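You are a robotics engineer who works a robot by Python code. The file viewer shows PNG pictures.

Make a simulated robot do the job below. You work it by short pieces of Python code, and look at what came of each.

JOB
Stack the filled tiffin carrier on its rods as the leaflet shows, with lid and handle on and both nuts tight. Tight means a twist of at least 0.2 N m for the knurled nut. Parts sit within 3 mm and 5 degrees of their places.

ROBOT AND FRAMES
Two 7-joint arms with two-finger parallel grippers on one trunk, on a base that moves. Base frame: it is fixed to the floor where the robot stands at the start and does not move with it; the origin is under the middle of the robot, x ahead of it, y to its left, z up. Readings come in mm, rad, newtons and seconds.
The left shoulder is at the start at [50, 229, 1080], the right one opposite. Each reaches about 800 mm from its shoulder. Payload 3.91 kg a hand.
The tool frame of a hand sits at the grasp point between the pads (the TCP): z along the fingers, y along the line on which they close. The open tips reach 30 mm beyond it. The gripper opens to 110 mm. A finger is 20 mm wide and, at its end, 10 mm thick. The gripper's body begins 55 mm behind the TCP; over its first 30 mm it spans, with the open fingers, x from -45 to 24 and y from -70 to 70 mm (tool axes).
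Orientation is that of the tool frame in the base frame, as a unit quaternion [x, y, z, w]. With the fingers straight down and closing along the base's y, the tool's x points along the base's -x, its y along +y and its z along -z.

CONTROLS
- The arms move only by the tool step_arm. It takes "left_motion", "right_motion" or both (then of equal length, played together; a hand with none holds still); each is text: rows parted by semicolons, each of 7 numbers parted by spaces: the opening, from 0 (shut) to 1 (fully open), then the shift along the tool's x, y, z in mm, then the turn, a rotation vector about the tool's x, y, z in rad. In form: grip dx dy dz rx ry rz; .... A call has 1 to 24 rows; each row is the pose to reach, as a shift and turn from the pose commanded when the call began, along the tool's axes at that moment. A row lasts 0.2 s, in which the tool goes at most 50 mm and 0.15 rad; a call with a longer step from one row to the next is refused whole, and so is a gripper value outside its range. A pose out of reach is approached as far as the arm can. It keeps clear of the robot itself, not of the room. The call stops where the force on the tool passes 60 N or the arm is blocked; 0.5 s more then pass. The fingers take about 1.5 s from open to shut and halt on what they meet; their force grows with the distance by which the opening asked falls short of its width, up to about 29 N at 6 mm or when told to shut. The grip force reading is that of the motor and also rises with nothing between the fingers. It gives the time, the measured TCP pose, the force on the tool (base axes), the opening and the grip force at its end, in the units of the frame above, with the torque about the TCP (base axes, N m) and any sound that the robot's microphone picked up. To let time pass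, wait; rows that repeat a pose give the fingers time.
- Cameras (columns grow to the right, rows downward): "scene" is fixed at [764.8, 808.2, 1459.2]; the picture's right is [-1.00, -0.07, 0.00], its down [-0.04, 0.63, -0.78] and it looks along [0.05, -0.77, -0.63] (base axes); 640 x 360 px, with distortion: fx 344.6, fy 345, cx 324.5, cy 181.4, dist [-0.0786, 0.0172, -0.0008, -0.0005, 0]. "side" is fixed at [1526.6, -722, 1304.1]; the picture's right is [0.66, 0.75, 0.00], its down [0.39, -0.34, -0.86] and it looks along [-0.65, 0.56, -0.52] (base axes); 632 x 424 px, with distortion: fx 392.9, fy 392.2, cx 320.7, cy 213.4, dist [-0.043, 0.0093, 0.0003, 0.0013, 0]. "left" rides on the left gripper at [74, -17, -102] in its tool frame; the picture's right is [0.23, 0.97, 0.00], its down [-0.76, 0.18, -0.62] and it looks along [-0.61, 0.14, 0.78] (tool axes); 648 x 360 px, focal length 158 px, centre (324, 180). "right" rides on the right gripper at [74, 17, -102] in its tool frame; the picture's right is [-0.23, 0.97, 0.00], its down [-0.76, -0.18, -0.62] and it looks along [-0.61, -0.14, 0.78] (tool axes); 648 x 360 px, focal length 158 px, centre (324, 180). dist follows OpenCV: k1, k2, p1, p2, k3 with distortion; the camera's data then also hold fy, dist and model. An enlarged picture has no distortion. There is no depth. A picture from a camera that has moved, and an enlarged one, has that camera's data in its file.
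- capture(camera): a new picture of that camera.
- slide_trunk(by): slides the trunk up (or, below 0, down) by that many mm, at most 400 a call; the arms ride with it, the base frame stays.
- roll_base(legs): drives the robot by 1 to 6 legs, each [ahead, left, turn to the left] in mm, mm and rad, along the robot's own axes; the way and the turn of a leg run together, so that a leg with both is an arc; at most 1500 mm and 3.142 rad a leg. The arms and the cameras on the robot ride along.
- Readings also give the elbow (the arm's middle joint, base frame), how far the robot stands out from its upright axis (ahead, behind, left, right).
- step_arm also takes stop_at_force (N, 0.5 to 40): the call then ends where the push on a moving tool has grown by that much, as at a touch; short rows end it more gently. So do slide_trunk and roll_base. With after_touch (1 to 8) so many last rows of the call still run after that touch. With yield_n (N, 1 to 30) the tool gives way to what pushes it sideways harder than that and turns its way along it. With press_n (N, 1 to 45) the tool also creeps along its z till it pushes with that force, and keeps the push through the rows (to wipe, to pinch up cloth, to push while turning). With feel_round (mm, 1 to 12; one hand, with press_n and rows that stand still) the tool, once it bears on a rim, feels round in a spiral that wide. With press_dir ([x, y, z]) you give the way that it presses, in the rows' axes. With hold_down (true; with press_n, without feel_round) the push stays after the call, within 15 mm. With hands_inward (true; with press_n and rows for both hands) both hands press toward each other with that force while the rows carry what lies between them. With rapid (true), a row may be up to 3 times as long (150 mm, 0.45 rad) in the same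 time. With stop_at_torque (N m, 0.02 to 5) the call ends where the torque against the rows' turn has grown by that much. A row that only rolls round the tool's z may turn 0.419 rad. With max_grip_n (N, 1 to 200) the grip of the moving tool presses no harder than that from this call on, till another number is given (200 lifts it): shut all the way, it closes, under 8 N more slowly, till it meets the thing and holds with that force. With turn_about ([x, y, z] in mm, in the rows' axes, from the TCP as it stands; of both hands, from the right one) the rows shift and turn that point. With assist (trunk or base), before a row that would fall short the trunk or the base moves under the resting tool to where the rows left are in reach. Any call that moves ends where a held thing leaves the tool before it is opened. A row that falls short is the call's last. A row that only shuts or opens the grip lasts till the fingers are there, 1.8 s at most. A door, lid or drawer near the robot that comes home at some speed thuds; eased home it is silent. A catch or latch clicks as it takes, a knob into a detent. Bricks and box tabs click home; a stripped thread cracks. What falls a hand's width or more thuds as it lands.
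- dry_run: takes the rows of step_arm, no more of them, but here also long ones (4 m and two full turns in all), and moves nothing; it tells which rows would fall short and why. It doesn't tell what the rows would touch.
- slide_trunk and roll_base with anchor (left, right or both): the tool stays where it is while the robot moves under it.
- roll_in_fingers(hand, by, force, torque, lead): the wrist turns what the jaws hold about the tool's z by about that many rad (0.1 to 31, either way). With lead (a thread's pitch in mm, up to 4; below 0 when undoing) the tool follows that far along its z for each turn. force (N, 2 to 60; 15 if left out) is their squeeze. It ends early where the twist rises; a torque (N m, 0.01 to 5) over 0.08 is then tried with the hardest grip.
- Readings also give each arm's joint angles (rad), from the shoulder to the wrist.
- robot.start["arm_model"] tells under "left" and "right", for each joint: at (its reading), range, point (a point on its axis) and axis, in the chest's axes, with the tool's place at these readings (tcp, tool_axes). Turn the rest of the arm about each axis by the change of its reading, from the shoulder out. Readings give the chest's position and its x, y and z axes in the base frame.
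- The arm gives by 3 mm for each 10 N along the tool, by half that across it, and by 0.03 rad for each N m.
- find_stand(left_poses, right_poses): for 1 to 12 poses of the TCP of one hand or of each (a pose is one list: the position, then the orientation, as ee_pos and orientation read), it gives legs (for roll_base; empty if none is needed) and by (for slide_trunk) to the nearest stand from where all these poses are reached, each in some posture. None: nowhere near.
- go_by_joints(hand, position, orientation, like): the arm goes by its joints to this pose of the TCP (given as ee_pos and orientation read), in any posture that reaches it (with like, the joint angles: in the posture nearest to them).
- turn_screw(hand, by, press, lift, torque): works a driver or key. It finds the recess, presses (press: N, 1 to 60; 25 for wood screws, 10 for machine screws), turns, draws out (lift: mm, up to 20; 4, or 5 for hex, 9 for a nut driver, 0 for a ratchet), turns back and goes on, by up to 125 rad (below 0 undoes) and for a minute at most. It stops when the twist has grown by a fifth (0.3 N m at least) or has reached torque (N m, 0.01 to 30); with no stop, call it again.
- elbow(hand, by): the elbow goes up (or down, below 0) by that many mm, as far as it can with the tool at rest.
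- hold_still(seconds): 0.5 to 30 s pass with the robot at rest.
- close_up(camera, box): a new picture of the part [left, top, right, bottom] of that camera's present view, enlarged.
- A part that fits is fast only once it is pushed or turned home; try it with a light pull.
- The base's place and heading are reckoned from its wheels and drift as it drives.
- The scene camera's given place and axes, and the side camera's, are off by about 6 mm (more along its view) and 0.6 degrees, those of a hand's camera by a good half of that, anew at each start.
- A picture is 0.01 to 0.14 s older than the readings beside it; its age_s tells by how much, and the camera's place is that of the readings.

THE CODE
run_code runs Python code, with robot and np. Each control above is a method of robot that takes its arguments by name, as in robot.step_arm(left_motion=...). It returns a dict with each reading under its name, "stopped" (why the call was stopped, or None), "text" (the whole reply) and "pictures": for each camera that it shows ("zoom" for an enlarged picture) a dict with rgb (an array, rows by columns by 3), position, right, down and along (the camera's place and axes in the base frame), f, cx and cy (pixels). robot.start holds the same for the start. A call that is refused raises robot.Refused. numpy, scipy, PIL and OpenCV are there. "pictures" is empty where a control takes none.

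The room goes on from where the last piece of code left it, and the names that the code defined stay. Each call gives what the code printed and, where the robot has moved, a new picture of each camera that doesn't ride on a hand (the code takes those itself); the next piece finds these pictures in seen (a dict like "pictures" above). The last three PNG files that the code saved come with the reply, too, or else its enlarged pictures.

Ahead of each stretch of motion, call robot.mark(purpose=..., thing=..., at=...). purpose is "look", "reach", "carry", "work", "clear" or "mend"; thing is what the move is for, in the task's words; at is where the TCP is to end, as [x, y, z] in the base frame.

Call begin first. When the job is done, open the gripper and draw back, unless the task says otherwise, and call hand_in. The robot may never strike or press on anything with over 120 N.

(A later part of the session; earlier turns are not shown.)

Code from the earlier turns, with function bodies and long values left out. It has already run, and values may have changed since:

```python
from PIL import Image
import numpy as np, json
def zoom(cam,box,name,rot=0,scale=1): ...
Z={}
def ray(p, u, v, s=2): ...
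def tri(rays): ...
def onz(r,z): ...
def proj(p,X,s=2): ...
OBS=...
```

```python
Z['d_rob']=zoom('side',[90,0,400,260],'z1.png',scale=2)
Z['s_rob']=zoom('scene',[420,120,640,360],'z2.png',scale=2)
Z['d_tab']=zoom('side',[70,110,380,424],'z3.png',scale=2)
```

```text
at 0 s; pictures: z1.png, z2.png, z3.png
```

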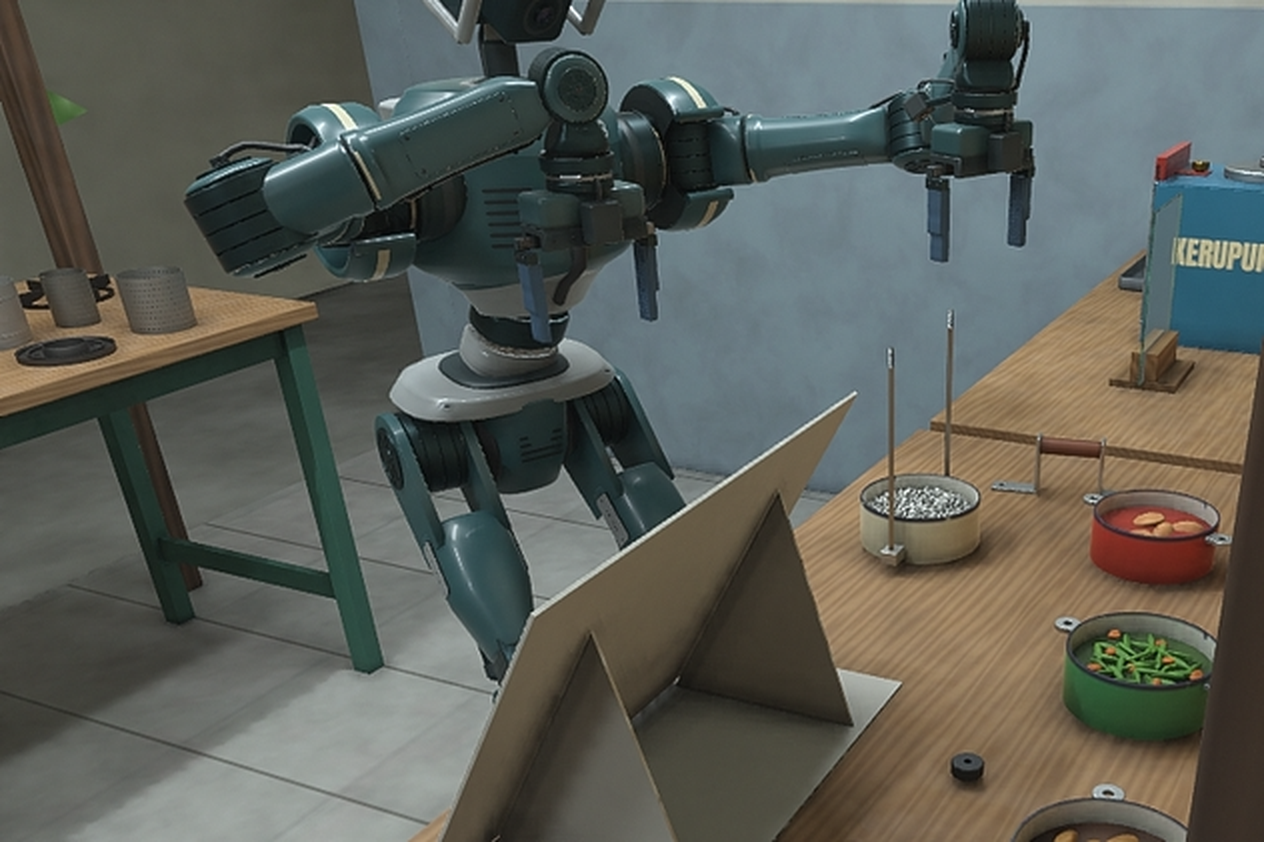

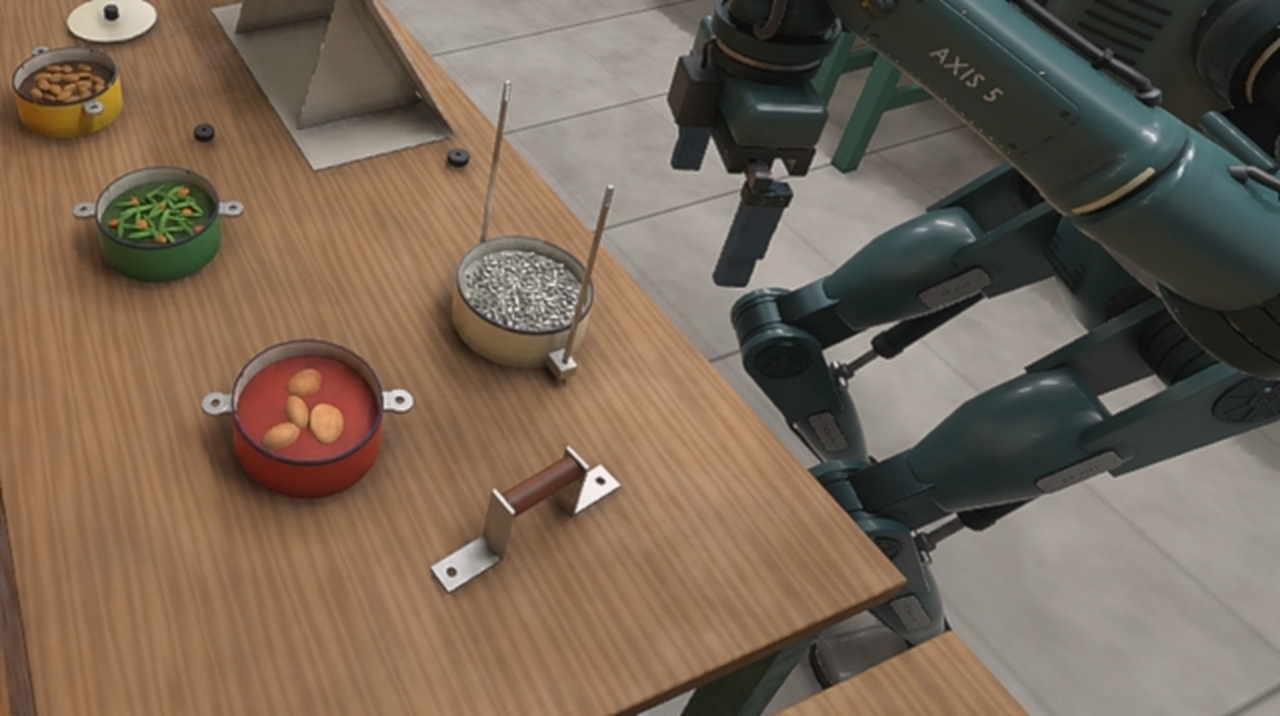

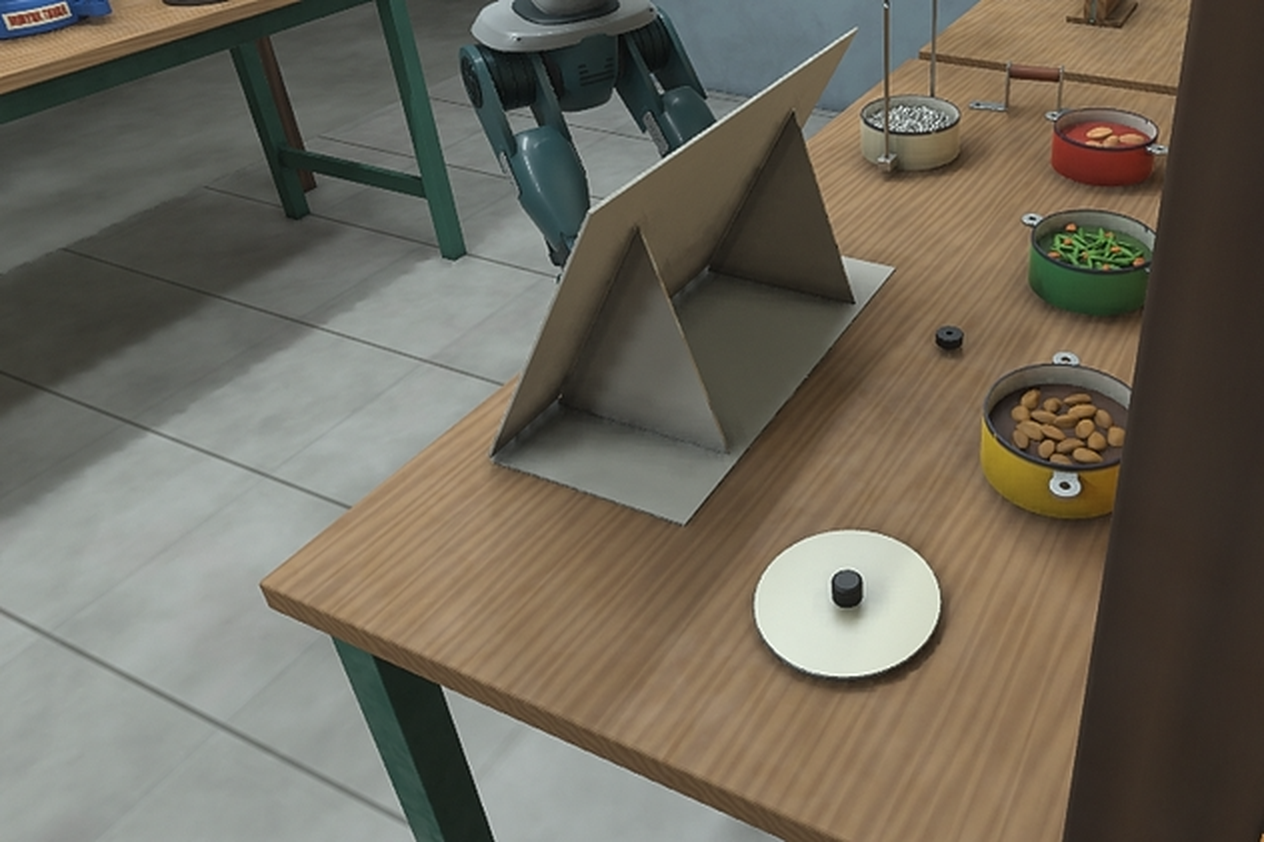

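```python
from scipy.optimize import least_squares
from scipy.spatial.transform import Rotation as Rot
import cv2
CAMOF={'s':'scene','d':'side','l':'left','r':'right'}
def axes(p): return np.array([p['right'],p['down'],p['along']],float).T
def corr(p,c):
    # c: 6 numbers in the camera's own axes (mm, rad)
    q=dict(p); A=axes(p)
    u,_,vt=np.linalg.svd(A); A=u@vt
    q['position']=p['position']+A@c[:3]
    A2=A@Rot.from_rotvec(c[3:]).as_matrix()
    q['right'],q['down'],q['along']=A2.T
    return q
Z['r_nut']=zoom('right',[310,160,400,210],'z1.png',scale=2)
Z['l_lid']=zoom('left',[80,190,170,240],'z2.png',scale=2)
Z['s_leaf']=zoom('scene',[280,50,400,185],'z3.png',scale=2)
```

```text
at 0 s; pictures: z1.png, z2.png, z3.png
```

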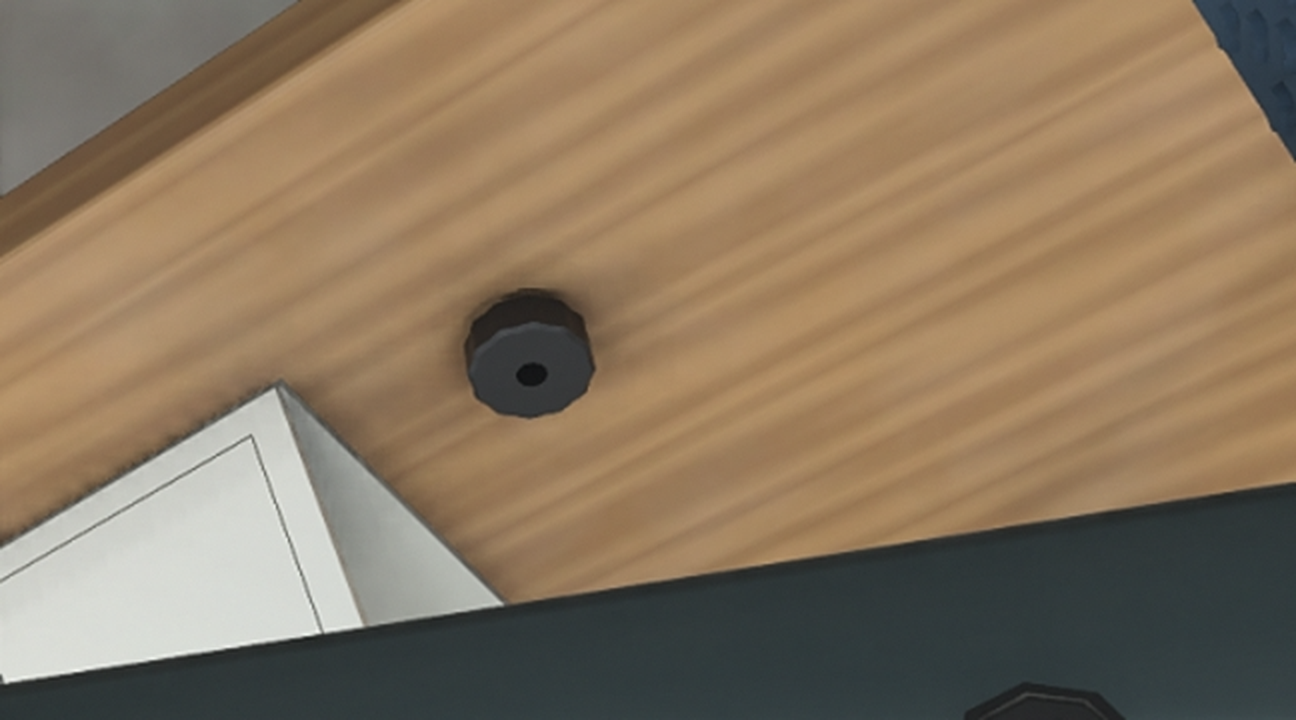

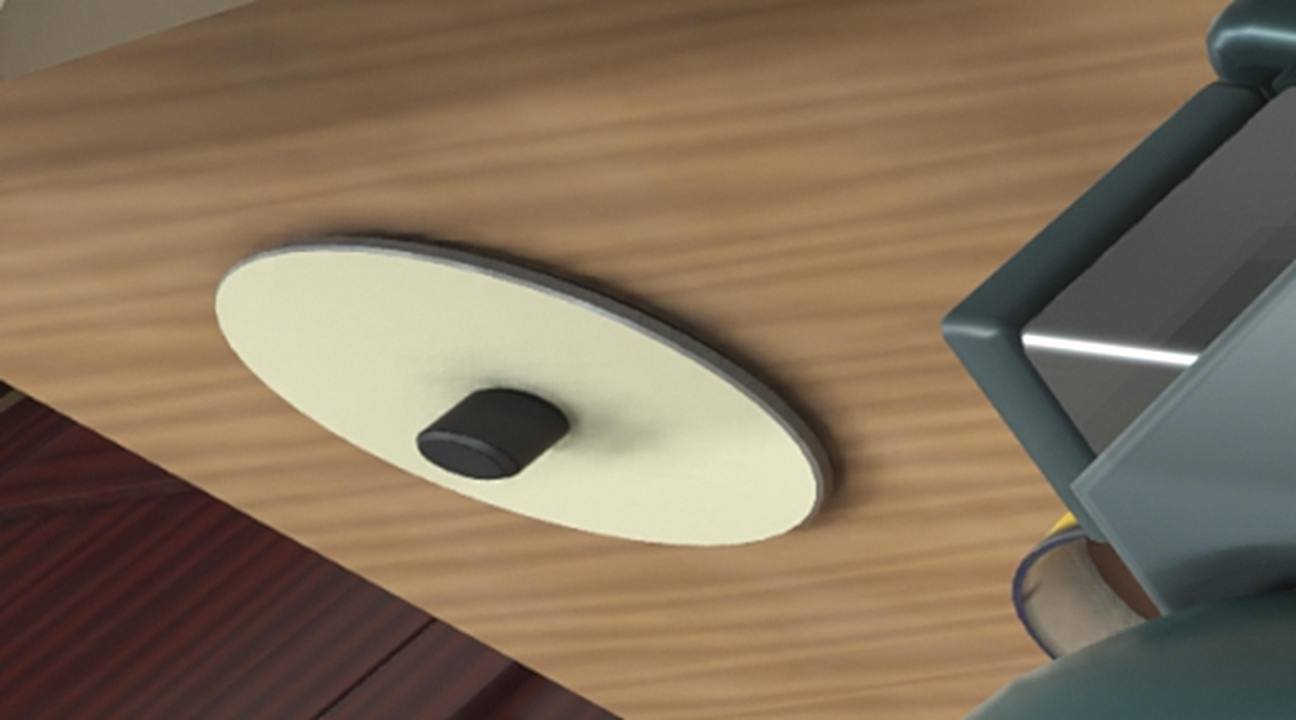

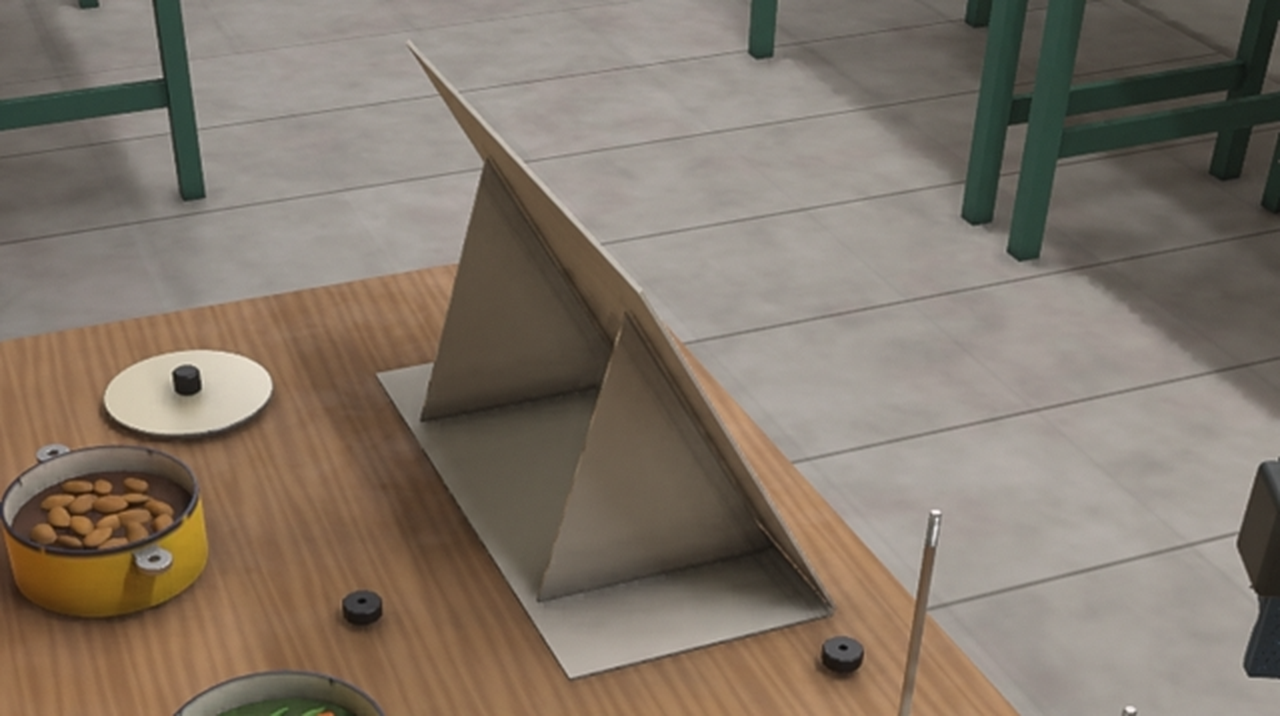

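```python
OBS={
'rodR_top':[('s_base',560,63),('d_base',249,170),('l_base',186,634)],
'rodL_top':[('s_base',761,267),('d_base',406,68),('r_all',1137,606)],
'red_near':[('s_red',619,224),('d_base',783,566),('l_base',1155,624),('l_red',555,504),('r_all',538,500)],
'red_far':[('s_red',201,230),('d_base',1123,674)],
'h_near':[('s_red',1073,406),('d_base',541,530),('l_red',724,116),('r_all',729,105)],
'h_far':[('s_red',736,613),('r_all',795,330)],
'green_near':[('s_gy',808,513),('d_g',580,173)],
'nut2':[('s_gy',747,347),('d_g',247,632)],
'yel_l':[('s_gy',512,299),('d_y',878,87)],
'yel_r':[('s_gy',398,180),('d_y',876,365)],
'knob':[('s_gy',549,89),('d_y',397,571),('l_lid',463,457)],
'nut1':[('s_base',464,203),('l_base',191,240),('r_nut',531,374)],
'Lf_bl':[('s_base',183,234),('s_gy',981,434),('l_base',428,589),('d_g',30,371)],
'Lf_br':[('s_gy',764,92),('d_y',40,451)],
'blockL':[('s_red',993,136),('l_red',430,111),('r_all',450,224)],
'Lf_tl':[('s_leaf',641,291),('d_base',156,287)],
'Lf_tr':[('s_leaf',409,42),('d_tab',590,212)],
'tab_nl':[('s_rob',906,581),('d_base',322,385)],
}
cams=['scene','side','left','right']
def BA(OBS,levels=[],known={},verbose=True):
    names=list(OBS)
    X0=np.array([tri([ray(Z[n],u,v) for n,u,v in OBS[k]])[0] if len(OBS[k])>1 else known[k] for k in names])
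    def res(x):
        C={c:x[6*i:6*i+6]*np.array([1,1,1,.01,.01,.01]) for i,c in enumerate(cams)}
        X=x[24:].reshape(-1,3); r=[]
        cache={}
        for k,Xk in zip(names,X):
            for n,u,v in OBS[k]:
                if n not in cache: cache[n]=corr(Z[n],C[CAMOF[n[0]]])
                r+=list((proj(cache[n],Xk)-[u,v])/1.0)
        for c in cams:
            s=(4,4,7,.007,.007,.007) if c in('scene','side') else (2.2,2.2,3,.004,.004,.004)
            r+=list(C[c]/np.array(s))
        for grp in levels:
            zs=np.array([X[names.index(k)][2] for k in grp]); r+=list((zs-zs.mean())/0.15)
        for k in known: r+=list((X[names.index(k)]-known[k])/0.7)
        return np.array(r)
    s=least_squares(res,np.r_[np.zeros(24),X0.ravel()],loss='soft_l1',f_scale=2)
    C={c:s.x[6*i:6*i+6]*np.array([1,1,1,.01,.01,.01]) for i,c in enumerate(cams)}
    X=dict(zip(names,s.x[24:].reshape(-1,3)))
    if verbose:
        for k in names: print(k,X[k],[tuple(np.round(proj(corr(Z[n],C[CAMOF[n[0]]]),X[k])-[u,v],1).tolist()) for n,u,v in OBS[k]])
        for c in cams: print(c,C[c][:3],np.degrees(C[c][3:]))
    return C,X
LEV=[['rodR_top','rodL_top'],['red_near','red_far','green_near','yel_l','yel_r'],['h_near','h_far'],['nut1','nut2'],['Lf_bl','Lf_br'],['Lf_tl','Lf_tr']]
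CAL,X=BA(OBS,LEV)
for a,b in [('rodR_top','rodL_top'),('red_near','red_far'),('h_near','h_far'),('yel_l','yel_r'),('Lf_br','Lf_bl')]:
    d=X[b]-X[a]; print(a,b,np.linalg.norm(d),np.degrees(np.arctan2(d[1],d[0])))
```

```text
rodR_top [630.3   69.83 975.47] [(0.1, -0.1), (-0.2, -0.2), (0.1, 0.2)]
rodL_top [563.07 214.16 975.51] [(0.6, 0.2), (0.2, 0.2), (-0.1, 0.2)]
red_near [718.21 287.82 788.88] [(-0.3, -1.1), (0.3, -0.4), (0.3, -0.0), (0.3, -0.0), (-0.0, -0.8)]
red_far [876.5  301.75 788.88] [(-0.3, -0.1), (-0.1, -0.5)]
h_near [545.14 325.95 743.29] [(0.4, 0.0), (0.2, 0.3), (-0.4, -0.1), (0.3, 0.3)]
h_far [675.8  416.78 743.31] [(-0.2, -0.0), (0.0, -0.3)]
green_near [894.37  46.08 788.93] [(-0.3, 0.4), (-0.2, 0.0)]
nut2 [ 955.49 -137.93  754.17] [(-0.1, 0.1), (-0.0, -0.0)]
yel_l [1086.69 -127.87  788.95] [(0.6, 0.4), (0.2, 0.6)]
yel_r [1188.42 -250.42  788.92] [(0.4, -0.1), (0.2, 0.1)]
knob [1133.98 -412.78  764.22] [(0.1, -0.2), (0.4, 0.1), (-0.2, -0.2)]
nut1 [ 642.86 -108.26  754.16] [(0.7, 0.1), (0.2, 0.1), (-0.1, 0.2)]
Lf_bl [814.86 -81.09 741.77] [(-0.7, 0.8), (0.3, 0.7), (-0.1, 0.4), (-0.5, 0.2)]
Lf_br [ 993.72 -458.49  741.68] [(-1.2, -0.4), (-0.3, -0.6)]
blockL [563.2  214.29 764.23] [(-0.3, -0.2), (0.1, -0.2), (0.1, -0.0)]
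Lf_tl [ 778.07  -98.72 1002.  ] [(0.0, 0.5), (-0.1, 0.3)]
Lf_tr [ 955.81 -475.3  1001.92] [(-0.1, -0.8), (0.1, -0.5)]
tab_nl [318.74 396.98 737.84] [(0.2, -0.2), (0.1, 0.1)]
scene [ 2.46  0.64 -0.42] [-0.35 -0.09 -0.  ]
side [-2.04 -4.71 -0.79] [-0.12 -0.19  0.21]
left [ 3.15 -0.16  2.23] [ 0.08 -0.09  0.24]
right [-2.58  1.8   2.68] [ 0.18 -0.17 -0.3 ]
rodR_top rodL_top 159.21561815589797 114.97490100710644
red_near red_far 158.90021512136454 5.029416293954763
h_near h_far 159.13089471007623 34.80418758440696
yel_l yel_r 159.27516009888922 -50.300727098973745
Lf_br Lf_bl 417.6461297006859 115.35711696760701
at 0 s; pictures: none, as the robot has not moved
```

```python
def cz(n): return corr(Z[n],CAL[CAMOF[n[0]]])
def R_(n,u,v): return ray(cz(n),u,v)
TH=np.radians(25.0)
Ta=np.array([np.cos(TH),np.sin(TH),0]); Tl=np.array([-np.sin(TH),np.cos(TH),0])
def toT(p): return np.array([p@Ta,p@Tl,p[2]])
def frT(a,l,z): return Ta*a+Tl*l+np.array([0,0,z])
X['green_far']=onz(R_('s_gy',490,517),788.9)
for k in X: print(k,toT(X[k]))
print(np.linalg.norm(X['green_far']-X['green_near']))
CEN={'base':(X['rodR_top']+X['rodL_top'])/2,'red':(X['red_near']+X['red_far'])/2,'green':(X['green_near']+X['green_far'])/2,'yellow':(X['yel_l']+X['yel_r'])/2}
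for k in CEN: print(k,CEN[k],toT(CEN[k]))
def circ(c,r,z,n=90):
    t=np.linspace(0,2*np.pi,n); return np.c_[c[0]+r*np.cos(t),c[1]+r*np.sin(t),np.full(n,z)]
def over(p,curves,name,s=2,dots=False):
    im=cv2.resize(np.ascontiguousarray(p['rgb']),None,fx=s,fy=s,interpolation=cv2.INTER_CUBIC)
    cols=[(0,255,255),(255,255,0),(255,0,255),(0,255,0),(255,255,255),(0,0,255)]
    for i,cv in enumerate(curves):
        pts=np.array([proj(p,x,s) for x in cv])-0.5
        if dots or len(pts)==1:
            for q in pts: cv2.circle(im,tuple((q*16).astype(int)),16,cols[i%6],-1,cv2.LINE_AA,4)
        else: cv2.polylines(im,[(pts*16).astype(np.int32)],False,cols[i%6],1,cv2.LINE_AA,4)
    Image.fromarray(im).save(name)
Z['s_red6']=zoom('scene',[272,232,378,298],None)
Z['d_red6']=zoom('side',[372,138,444,186],None)
Z['d_y6']=zoom('side',[350,240,450,310],None)
c=CEN['red']
over(cz('s_red6'),[circ(c,65,794),circ(c,62,778),circ(c,65,741)],'z1.png',dots=True)
over(cz('d_red6'),[circ(c,65,794),circ(c,62,778),circ(c,65,741)],'z2.png',dots=True)
c=CEN['yellow']
over(cz('d_y6'),[circ(c,65,794),circ(c,62,778),circ(c,65,741)],'z3.png',dots=True)
```

```text
rodR_top [ 600.76 -203.09  975.47]
rodL_top [600.83 -43.87 975.51]
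red_near [772.56 -42.68 788.88]
red_far [921.9  -96.95 788.88]
h_near [631.81  65.03 743.29]
h_far [788.62  92.12 743.31]
green_near [ 830.05 -336.21  788.93]
nut2 [ 807.68 -528.81  754.17]
yel_l [ 930.83 -575.14  788.95]
yel_r [ 971.25 -729.2   788.92]
knob [ 853.29 -853.35  764.22]
nut1 [ 536.87 -369.8   754.16]
Lf_bl [ 704.25 -417.86  741.77]
Lf_br [ 706.85 -835.5   741.68]
blockL [601.   -43.8  764.23]
Lf_tl [ 663.45 -418.3  1002.  ]
Lf_tr [ 665.39 -834.71 1001.92]
tab_nl [456.65 225.08 737.84]
green_far [ 979.15 -391.06  788.9 ]
158.86553942735054
base [596.69 141.99 975.49] [ 600.79 -123.48  975.49]
red [797.36 294.79 788.88] [847.23 -69.81 788.88]
green [973.52  52.74 788.91] [ 904.6  -363.63  788.91]
yellow [1137.55 -189.14  788.94] [ 951.04 -652.17  788.94]
at 0 s; pictures: z1.png, z2.png, z3.png
```

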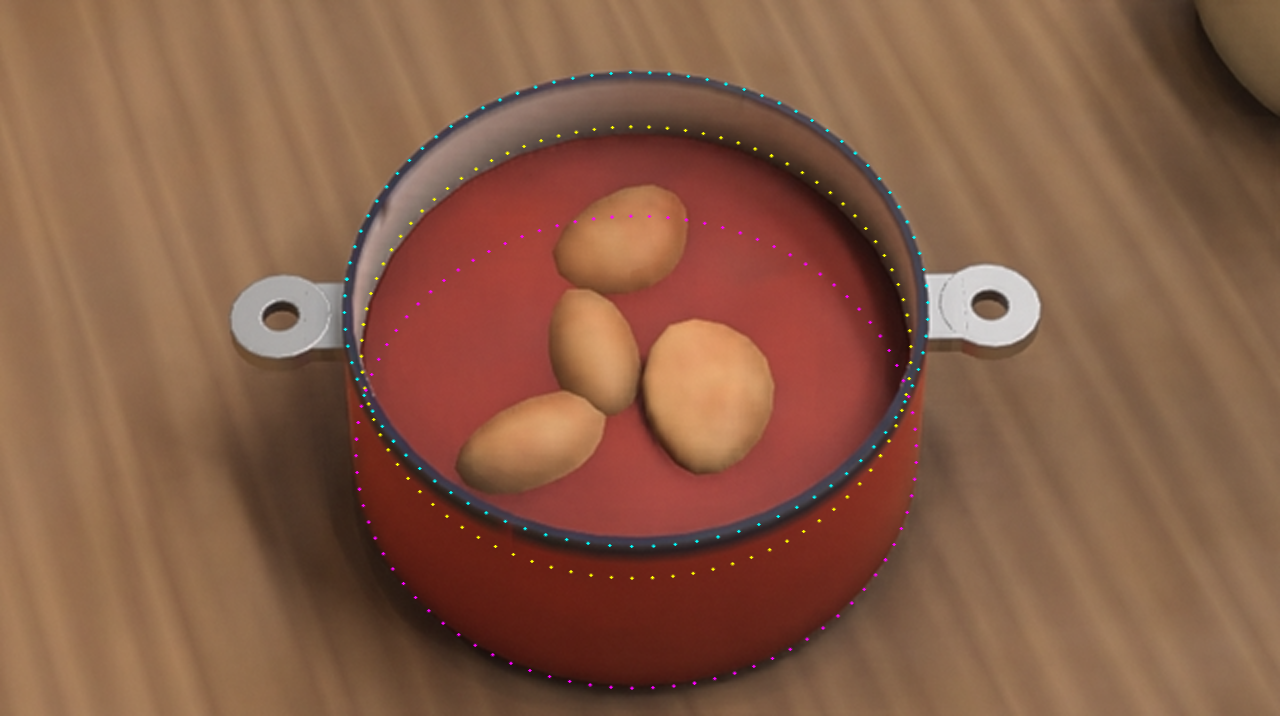

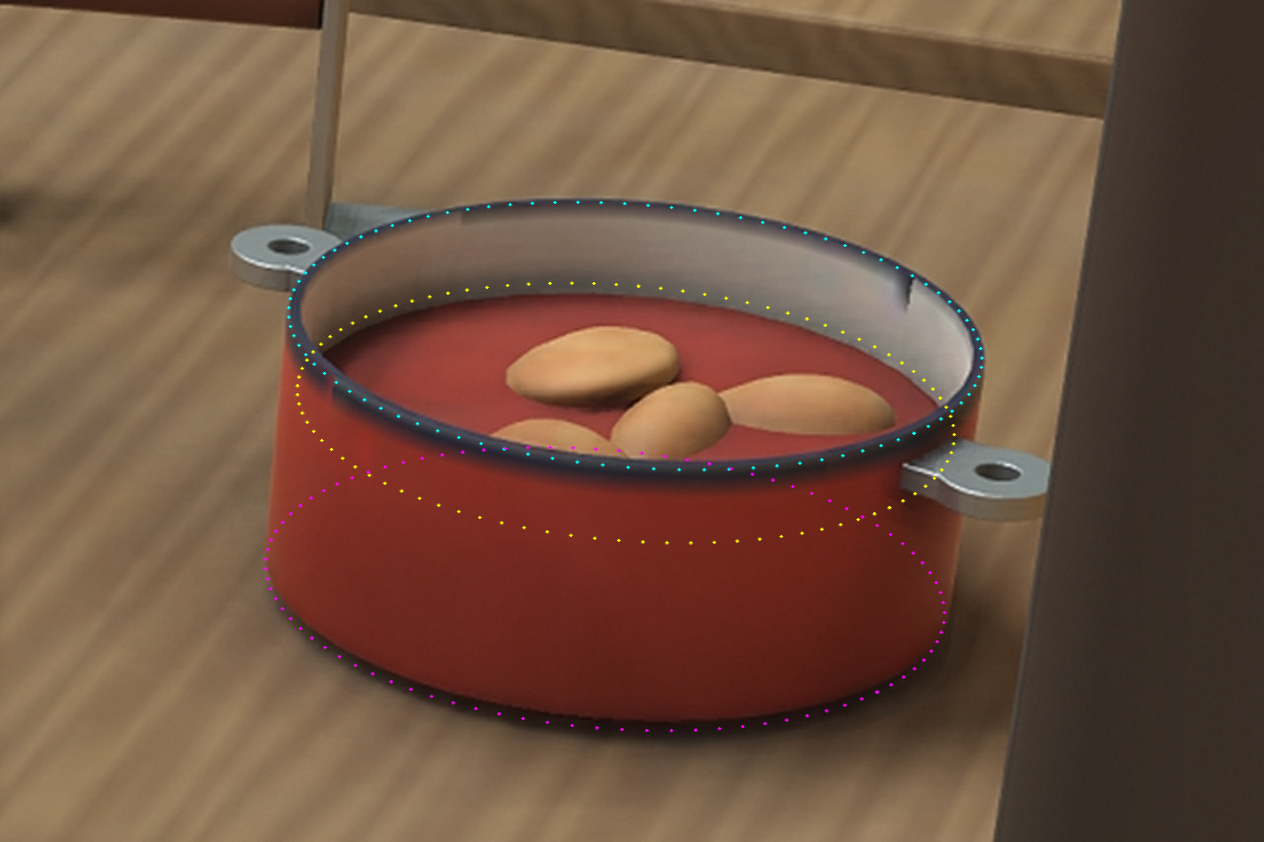

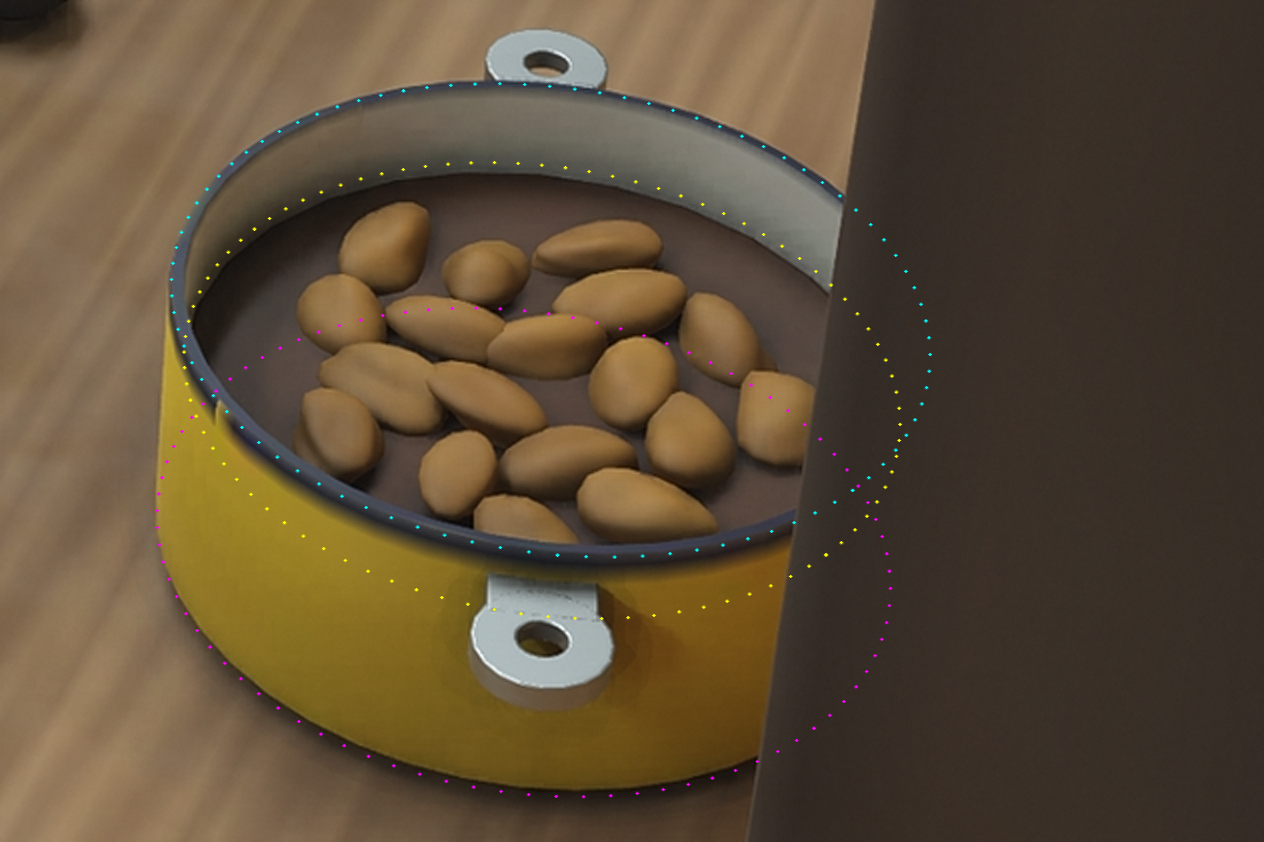

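```python
def ony(r,y):
    o,d=r; return o+d*(y-o[1])/d[1]
for y in (-60,-100,-140): print('Rknee front',ony(R_('s_rob',731,315),y),'hinge',ony(R_('s_rob',777,355),y))
for y in (140,180,220): print('Lknee hinge',ony(R_('s_rob',880,545),y),'Lhip',ony(R_('s_rob',1245,400),y))
print('toe',onz(R_('s_rob',812,660),30))
for y in (-140,-180,-220): print('Rhip',ony(R_('d_rob',392,455),y))
print('pelvis front',ony(R_('d_rob',545,460),0),'skirt front',ony(R_('d_rob',575,392),0),'chest',ony(R_('d_rob',585,240),0))
print('table NR',toT(onz(R_('d_tab',261,584),739)))
print('table far edge',toT(onz(R_('s_gy',158,86),739)),toT(onz(R_('s_gy',252,700),739)))
Z['r_leg']=zoom('right',[260,0,600,110],'z1.png',scale=2)
Z['s_bg']=zoom('scene',[340,0,640,170],'z2.png',scale=2)
Z['s_wall']=zoom('scene',[0,0,400,360],'z3.png',scale=2)
```

```text
Rknee front [279.36 -60.   549.96] hinge [200.24 -60.   478.42]
Rknee front [ 257.13 -100.    508.1 ] hinge [ 174.36 -100.    433.28]
Rknee front [ 234.89 -140.    466.25] hinge [ 148.48 -140.    388.13]
Lknee hinge [103.53 140.   366.74] Lhip [-142.27  140.    672.27]
Lknee hinge [142.93 180.   432.06] Lhip [-88.17 180.   719.33]
Lknee hinge [182.33 220.   497.39] Lhip [-34.06 220.   766.38]
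toe [ 70.57 126.35  30.  ]
Rhip [-203.95 -140.    690.42]
Rhip [ -85.27 -180.    732.87]
Rhip [  33.4  -220.    775.33]
pelvis front [-12.02   0.   701.45] skirt front [103.66   0.   824.23] chest [ 178.49    0.   1019.75]
table NR [  457.85 -1006.09   739.  ]
table far edge [ 1107.05 -1004.59   739.  ] [1109.07 -357.59  739.  ]
at 0 s; pictures: z1.png, z2.png, z3.png
```

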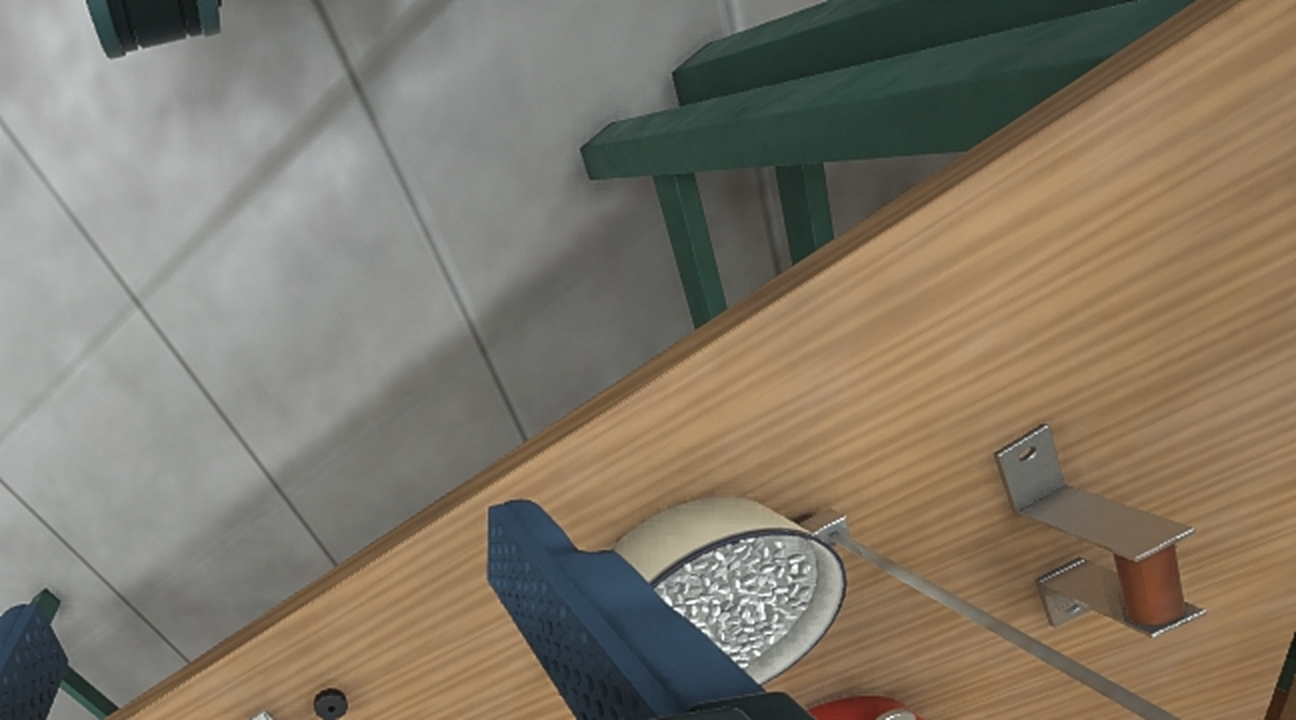

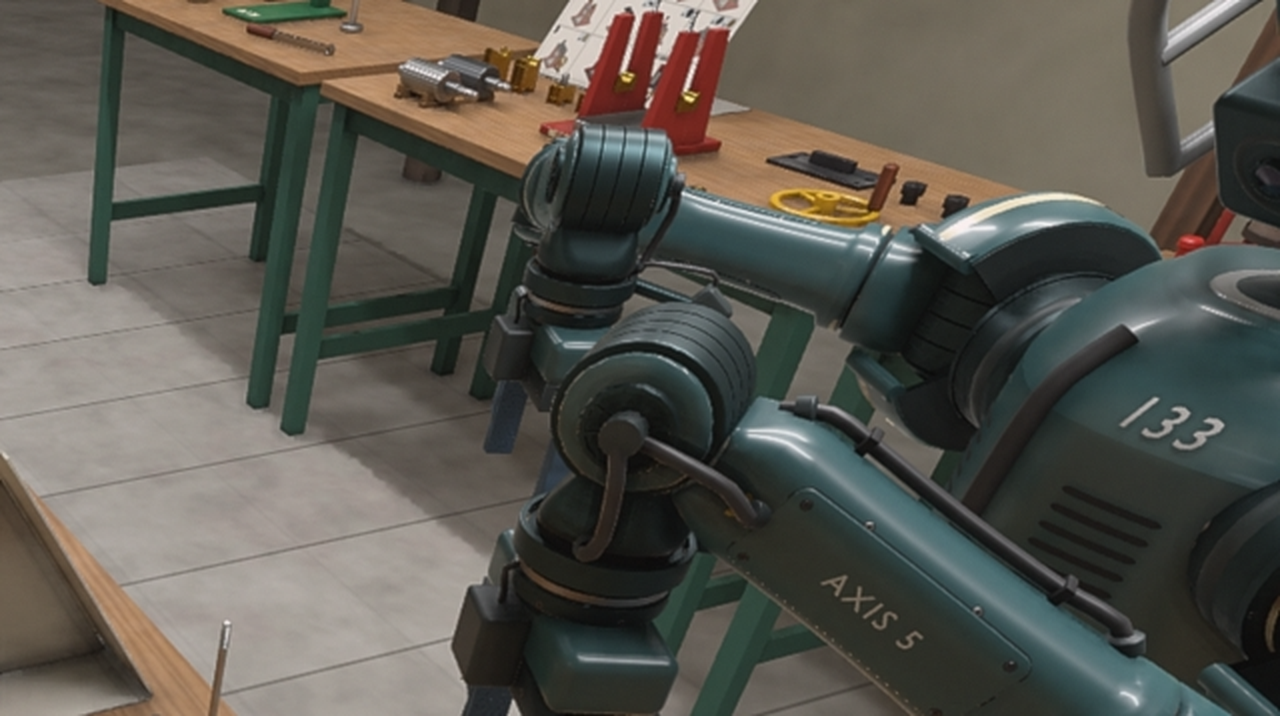

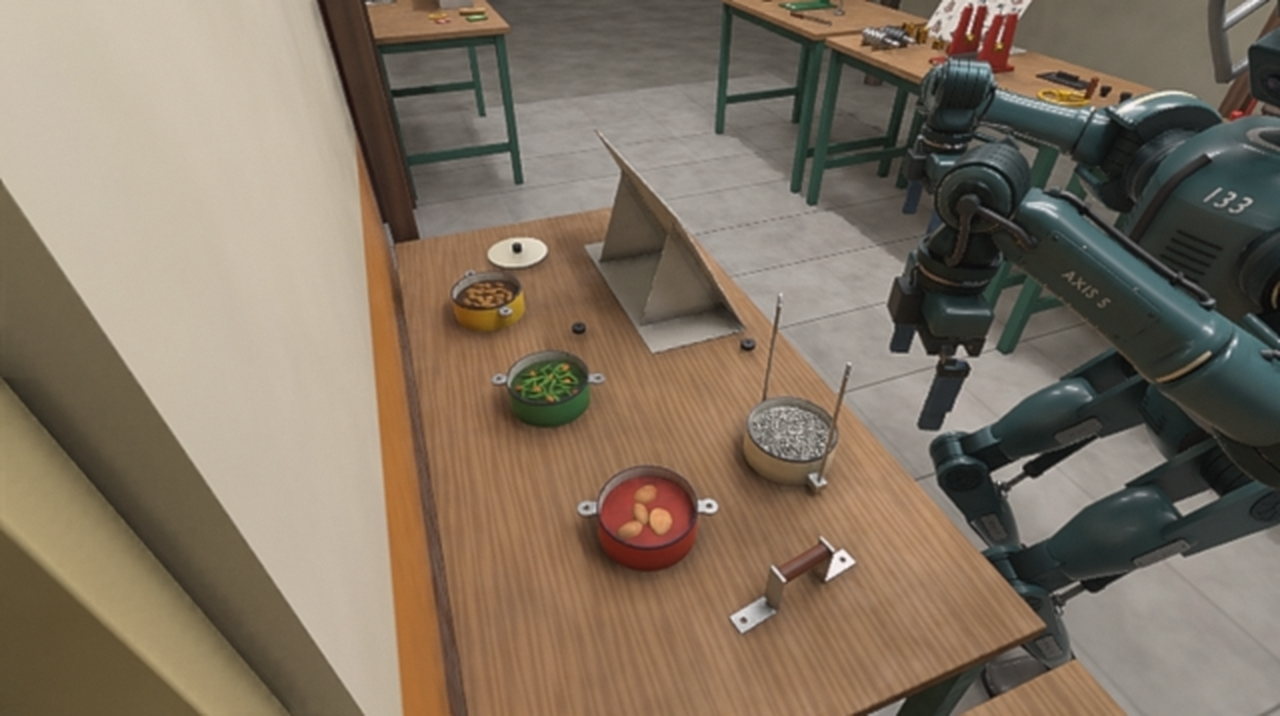

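```python
AM=robot.start['arm_model']
def fk(h,q,full=False):
    m=AM[h]; Rm=np.eye(3); t=np.zeros(3); pts=[];axs=[]
    for i in range(7):
        p=Rm@np.array(m['point'][i])+t; a=Rm@np.array(m['axis'][i]); a/=np.linalg.norm(a)
        pts.append(p);axs.append(a)
        Ri=Rot.from_rotvec(a*(q[i]-m['at'][i])).as_matrix()
        Rm=Ri@Rm; t=Ri@(t-p)+p
    tcp=Rm@np.array(m['tcp'])+t; Rt=Rm@np.array(m['tool_axes']).T
    return (tcp,Rt,np.array(pts),np.array(axs)) if full else (tcp,Rt)
def ik(h,p,Rt,q0,iters=60,elb=None):
    q=np.array(q0,float); rg=np.array(AM[h]['range'])
    for it in range(iters):
        t,Rc,pts,axs=fk(h,q,True)
        e=np.r_[(p-t)/300,Rot.from_matrix(Rt@Rc.T).as_rotvec()]
        J=np.r_[np.cross(axs,t-pts).T/300,axs.T]
        if elb is not None:
            Je=np.cross(axs,pts[3]-pts).T/300; Je[:,3:]=0
            J=np.r_[J,0.05*Je]; e=np.r_[e,0.05*(elb-pts[3])/300]
        dq=np.linalg.solve(J.T@J+1e-4*np.eye(7),J.T@e)
        dq*=min(1,0.4/max(1e-9,np.abs(dq).max()))
        q=np.clip(q+dq,rg[:,0],rg[:,1])
        if np.abs(dq).max()<1e-4: break
    t,Rc=fk(h,q)
    return q,np.linalg.norm(p-t),np.linalg.norm(Rot.from_matrix(Rt@Rc.T).as_rotvec())
def Rdown(yaw):
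    # fingers down; the tool's x (camera side) points along the given heading
    x=np.array([np.cos(yaw),np.sin(yaw),0]); z=np.array([0,0,-1.]); return np.c_[x,np.cross(z,x),z]
for h in ['left','right']:
    t,Rt,pts,axs=fk(h,AM[h]['at'],True); print(np.linalg.norm(pts[3]-pts[1]),np.linalg.norm(pts[5]-pts[3]),np.linalg.norm(t-pts[5]))
print(robot.dry_run(right_motion='1 -300 0 100 0 0 0')['text'])
q=lambda yaw: list(Rot.from_matrix(Rdown(yaw)).as_quat())
print(robot.find_stand(right_poses=[list(frT(890,-668,809))+q(TH+np.radians(104.7))])['text'])
print(robot.find_stand(right_poses=[list(frT(882,-424,809))+q(TH+np.radians(160))])['text'])
```

```text
310.6029780926126 300.6896905449204 190.0
310.5862199132473 300.6113936629814 190.0
right hand would fall short: row 1 (row 1: the arm is stretched; short by 51.0 mm and 0.0 rad; no clear posture reaches the last pose from here; it does with the base 100.0 mm ahead and 0.0 to the left; it does with the tool turned by [0.0, -0.524, 0.0] rad about the base axes; with assist the robot looks for a place from which the rows are in reach)
legs: [[450.0, -375.0, 0.0], [0.0, 0.0, 1.047]]
by: -200.0
legs: [[300.0, -75.0, 0.0], [0.0, 0.0, 1.047]]
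by: -100.0
at 0 s; pictures: scene, side
```

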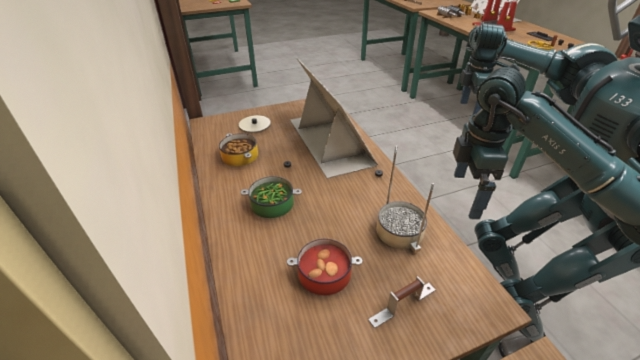

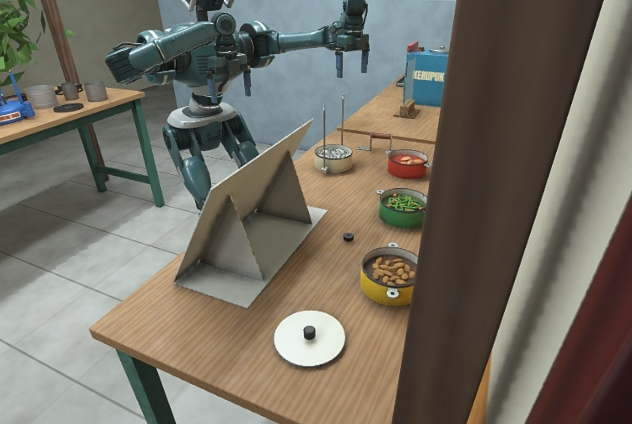

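```python
print('table behind',toT(onz(R_('d_rob',368,668),0)),toT(onz(R_('d_rob',318,305),740)))
print('leaf bottom',toT(onz(R_('s_base',455,163),744)),toT(onz(R_('d_tab',491,457),744)))
def Rz(a): return Rot.from_rotvec([0,0,a]).as_matrix()
# leaflet as point cloud in table axes
LEAF=np.array([[515+(664-515)*s,l,742+260*s] for s in np.linspace(0,1,22) for l in np.linspace(-835,-418,30)])
RODS=np.array([[601,l,z] for l in(-44,-203) for z in np.linspace(760,975,20)])
def segd(P,a,b):
    d=b-a; t=np.clip((P-a)@d/(d@d),0,1); return np.linalg.norm(P-(a+t[:,None]*d),axis=1).min()
def sols(h,st,pT,psi,n=60,seed=0,Rt=None):
    # st=(a,l,heading deg,chest z) in table axes
    Rc=Rz(np.radians(st[2])); c=np.array([st[0],st[1],st[3]])
    p=Rc.T@(np.array(pT,float)-c); Rt=Rc.T@(Rdown(np.radians(psi)) if Rt is None else Rt)
    S=np.array(AM[h]['point'][1]); W=p-190*Rt[:,2]; d=np.linalg.norm(W-S)
    if d>610: return d,[]
    u=(W-S)/d; x=(310.6**2-300.65**2+d*d)/(2*d); r=np.sqrt(310.6**2-x*x)
    dn=np.array([0,0,-1.]); dn-=u*(dn@u); dn/=np.linalg.norm(dn); out=np.cross(dn,u)*(1 if h=='right' else -1)
    res=[];q=np.array(AM[h]['at'])
    for sw in range(60,181,15):
        E=S+u*x+r*(dn*np.cos(np.radians(sw))+out*np.sin(np.radians(sw)))
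        best=None
        for q7 in (q[6],-2,0,2):
            q0=q.copy();q0[6]=q7
            q1,e1,e2=ik(h,p,Rt,q0,elb=E,iters=150)
            pts=fk(h,q1,True)[2]
            if e1<1.5 and e2<0.01 and np.linalg.norm(pts[3]-E)<8: best=q1;break
        if best is None: continue
        q=best; P=(Rc@pts.T).T+c
        cl=min(segd(LEAF,P[1],P[3])-60,segd(LEAF,P[3],P[5])-52)
        cr=min(segd(RODS,P[1],P[3])-60,segd(RODS,P[3],P[5])-52)
        res.append((sw,round(cl),round(cr),round(P[3][2]),q.copy()))
    return d,res
KEY={'green':('right',(882.5,-423.7,809),159.8),'yellow':('right',(889,-668,809),104.7),'red':('right',(825,-130,809),160),
'lid':('right',(853,-853,778),90),'nut2':('right',(808,-529,772),90),'nut1':('right',(537,-370,772),90),
'rod_hi':('right',(537,-123,1015),90),'rod_lo':('right',(537,-123,857),90),'lid_on':('right',(601,-123,990),90),
'nutL':('right',(601,-44,1005),90),'nutR':('right',(601,-203,1005),90),'handle':('left',(710,79,815),190),'h_on':('left',(601,-123,1055),270)}
st=(270,-330,30,1170)
for k,(h,p,psi) in KEY.items():
    d,res=sols(h,st,p,psi); print(k,round(d))
    for r in res[::2]: print('    ',r)
```

```text
table behind [-846.05  342.32    0.  ] [-833.06  422.67  740.  ]
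leaf bottom [ 515.63 -420.5   744.  ] [ 519.01 -836.14  744.  ]
green 492
     (60, -52, 301, 997, array([ 0.6 ,  0.81, -0.58,  1.4 , -2.19,  1.61, -2.01]))
     (90, 25, 306, 1082, array([ 1.05,  1.01, -1.35,  1.4 , -1.81,  1.3 , -1.87]))
     (120, 103, 307, 1167, array([ 1.62,  0.93, -2.23,  1.4 , -1.42,  0.96, -1.86]))
yellow 519
     (60, -46, 338, 1006, array([ 0.11,  1.  ,  0.1 ,  1.25, -2.18,  1.58, -1.63]))
     (90, 10, 338, 1083, array([ 0.23,  1.29, -0.44,  1.25, -1.77,  1.3 , -1.51]))
     (120, 68, 338, 1159, array([ 1.58,  1.39, -2.19,  1.25, -1.35,  0.99, -1.51]))
red 571
     (60, -19, 116, 1031, array([ 1.08,  0.16, -1.12,  0.86, -2.17,  1.5 , -1.66]))
     (90, 31, 134, 1083, array([ 1.29,  0.2 , -1.64,  0.86, -1.7 ,  1.3 , -1.58]))
     (120, 81, 142, 1135, array([ 1.49,  0.13, -2.15,  0.86, -1.22,  1.08, -1.61]))
lid 586
     (90, -17, 338, 1067, array([-0.02,  1.24, -0.1 ,  0.7 , -1.7 ,  1.24, -1.88]))
     (120, 12, 338, 1108, array([ 0.33,  1.4 , -0.94,  0.7 , -1.2 ,  1.06, -1.9 ]))
     (150, 38, 338, 1137, array([ 1.32,  1.38, -2.4 ,  0.7 , -0.63,  0.92, -2.04]))
nut2 434
     (60, -47, 334, 968, array([-0.02,  0.87, -0.05,  1.69, -2.28,  1.59, -0.92]))
     (90, -23, 334, 1063, array([ 0.25,  1.23, -0.64,  1.69, -1.96,  1.25, -0.71]))
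     (120, 40, 334, 1157, array([ 1.57,  1.28, -2.28,  1.69, -1.67,  0.87, -0.6 ]))
nut1 270
     (60, -24, 127, 970, array([ 0.31,  0.88, -1.2 ,  2.36, -2.56,  1.6 ,  0.26]))
     (90, -22, 127, 1057, array([ 1.06,  0.86, -2.  ,  2.36, -2.42,  1.3 ,  0.65]))
     (120, 4, 127, 1145, array([ 1.54,  0.55, -2.54,  2.36, -2.41,  0.97,  1.05]))
rod_hi 397
     (75, 77, 144, 1128, array([ 1.42,  0.11, -1.32,  1.86, -1.65,  1.83,  0.67]))
     (105, 167, 190, 1248, array([ 1.83,  0.14, -1.7 ,  1.86, -1.34,  1.41,  0.64]))
     (135, 222, 199, 1352, array([ 2.23,  0.01, -2.06,  1.86, -0.97,  1.02,  0.46]))
     (165, 230, 199, 1412, array([ 2.56, -0.23, -2.34,  1.86, -0.39,  0.75,  0.03]))
rod_lo 414
     (60, -36, 8, 999, array([ 0.98,  0.13, -1.39,  1.78, -2.14,  1.77,  0.49]))
     (90, 57, 39, 1106, array([ 1.38,  0.13, -1.78,  1.78, -1.81,  1.39,  0.65]))
     (120, 151, 65, 1214, array([ 1.75, -0.03, -2.14,  1.78, -1.5 ,  0.98,  0.69]))
     (150, 212, 73, 1292, array([ 2.05, -0.29, -2.43,  1.78, -1.05,  0.58,  0.52]))
lid_on 418
     (60, 15, 110, 1064, array([ 1.19,  0.16, -1.13,  1.77, -1.9 ,  1.99,  0.41]))
     (90, 112, 154, 1175, array([ 1.59,  0.25, -1.56,  1.77, -1.55,  1.59,  0.47]))
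     (120, 189, 168, 1287, array([ 1.98,  0.17, -1.98,  1.77, -1.21,  1.18,  0.4 ]))
     (150, 227, 168, 1368, array([ 2.31, -0.06, -2.35,  1.77, -0.73,  0.84,  0.13]))
nutL 492
     (60, 69, 106, 1092, array([ 1.29, -0.07, -1.14,  1.4 , -1.95,  1.95,  0.3 ]))
     (90, 128, 166, 1183, array([ 1.61,  0.  , -1.54,  1.4 , -1.54,  1.61,  0.36]))
     (120, 189, 168, 1274, array([ 1.94, -0.05, -1.94,  1.4 , -1.13,  1.28,  0.27]))
     (150, 226, 168, 1340, array([ 2.22, -0.23, -2.31,  1.4 , -0.63,  1.01,  0.04]))
nutR 348
     (75, 66, 161, 1118, array([ 1.37,  0.45, -1.28,  2.06, -1.64,  1.83,  0.53]))
     (105, 162, 168, 1248, array([ 1.86,  0.46, -1.78,  2.06, -1.38,  1.38,  0.51]))
     (135, 219, 168, 1360, array([ 2.29,  0.28, -2.23,  2.06, -1.04,  0.95,  0.33]))
     (165, 230, 168, 1425, array([ 2.59, -0.05, -2.55,  2.06, -0.45,  0.64, -0.14]))
handle 568
     (60, 444, 76, 1032, array([ 1.07,  0.22, -1.09,  0.89,  0.98, -1.52,  0.21]))
     (90, 447, 88, 1086, array([ 1.29,  0.27, -1.62,  0.89,  1.44, -1.31,  0.29]))
     (120, 446, 94, 1140, array([ 1.51,  0.2 , -2.15,  0.89,  1.92, -1.08,  0.27]))
h_on 409
     (75, 335, 190, 1151, array([ 1.49,  0.28, -1.24,  1.81,  1.56, -1.89,  2.56]))
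     (105, 335, 226, 1267, array([ 1.91,  0.32, -1.7 ,  1.81,  1.88, -1.48,  2.49]))
     (135, 335, 229, 1367, array([ 2.3 ,  0.18, -2.14,  1.81,  2.25, -1.11,  2.29]))
     (165, 335, 229, 1424, array([ 2.59, -0.09, -2.49,  1.81,  2.8 , -0.87,  1.88]))
at 0 s; pictures: none, as the robot has not moved
```

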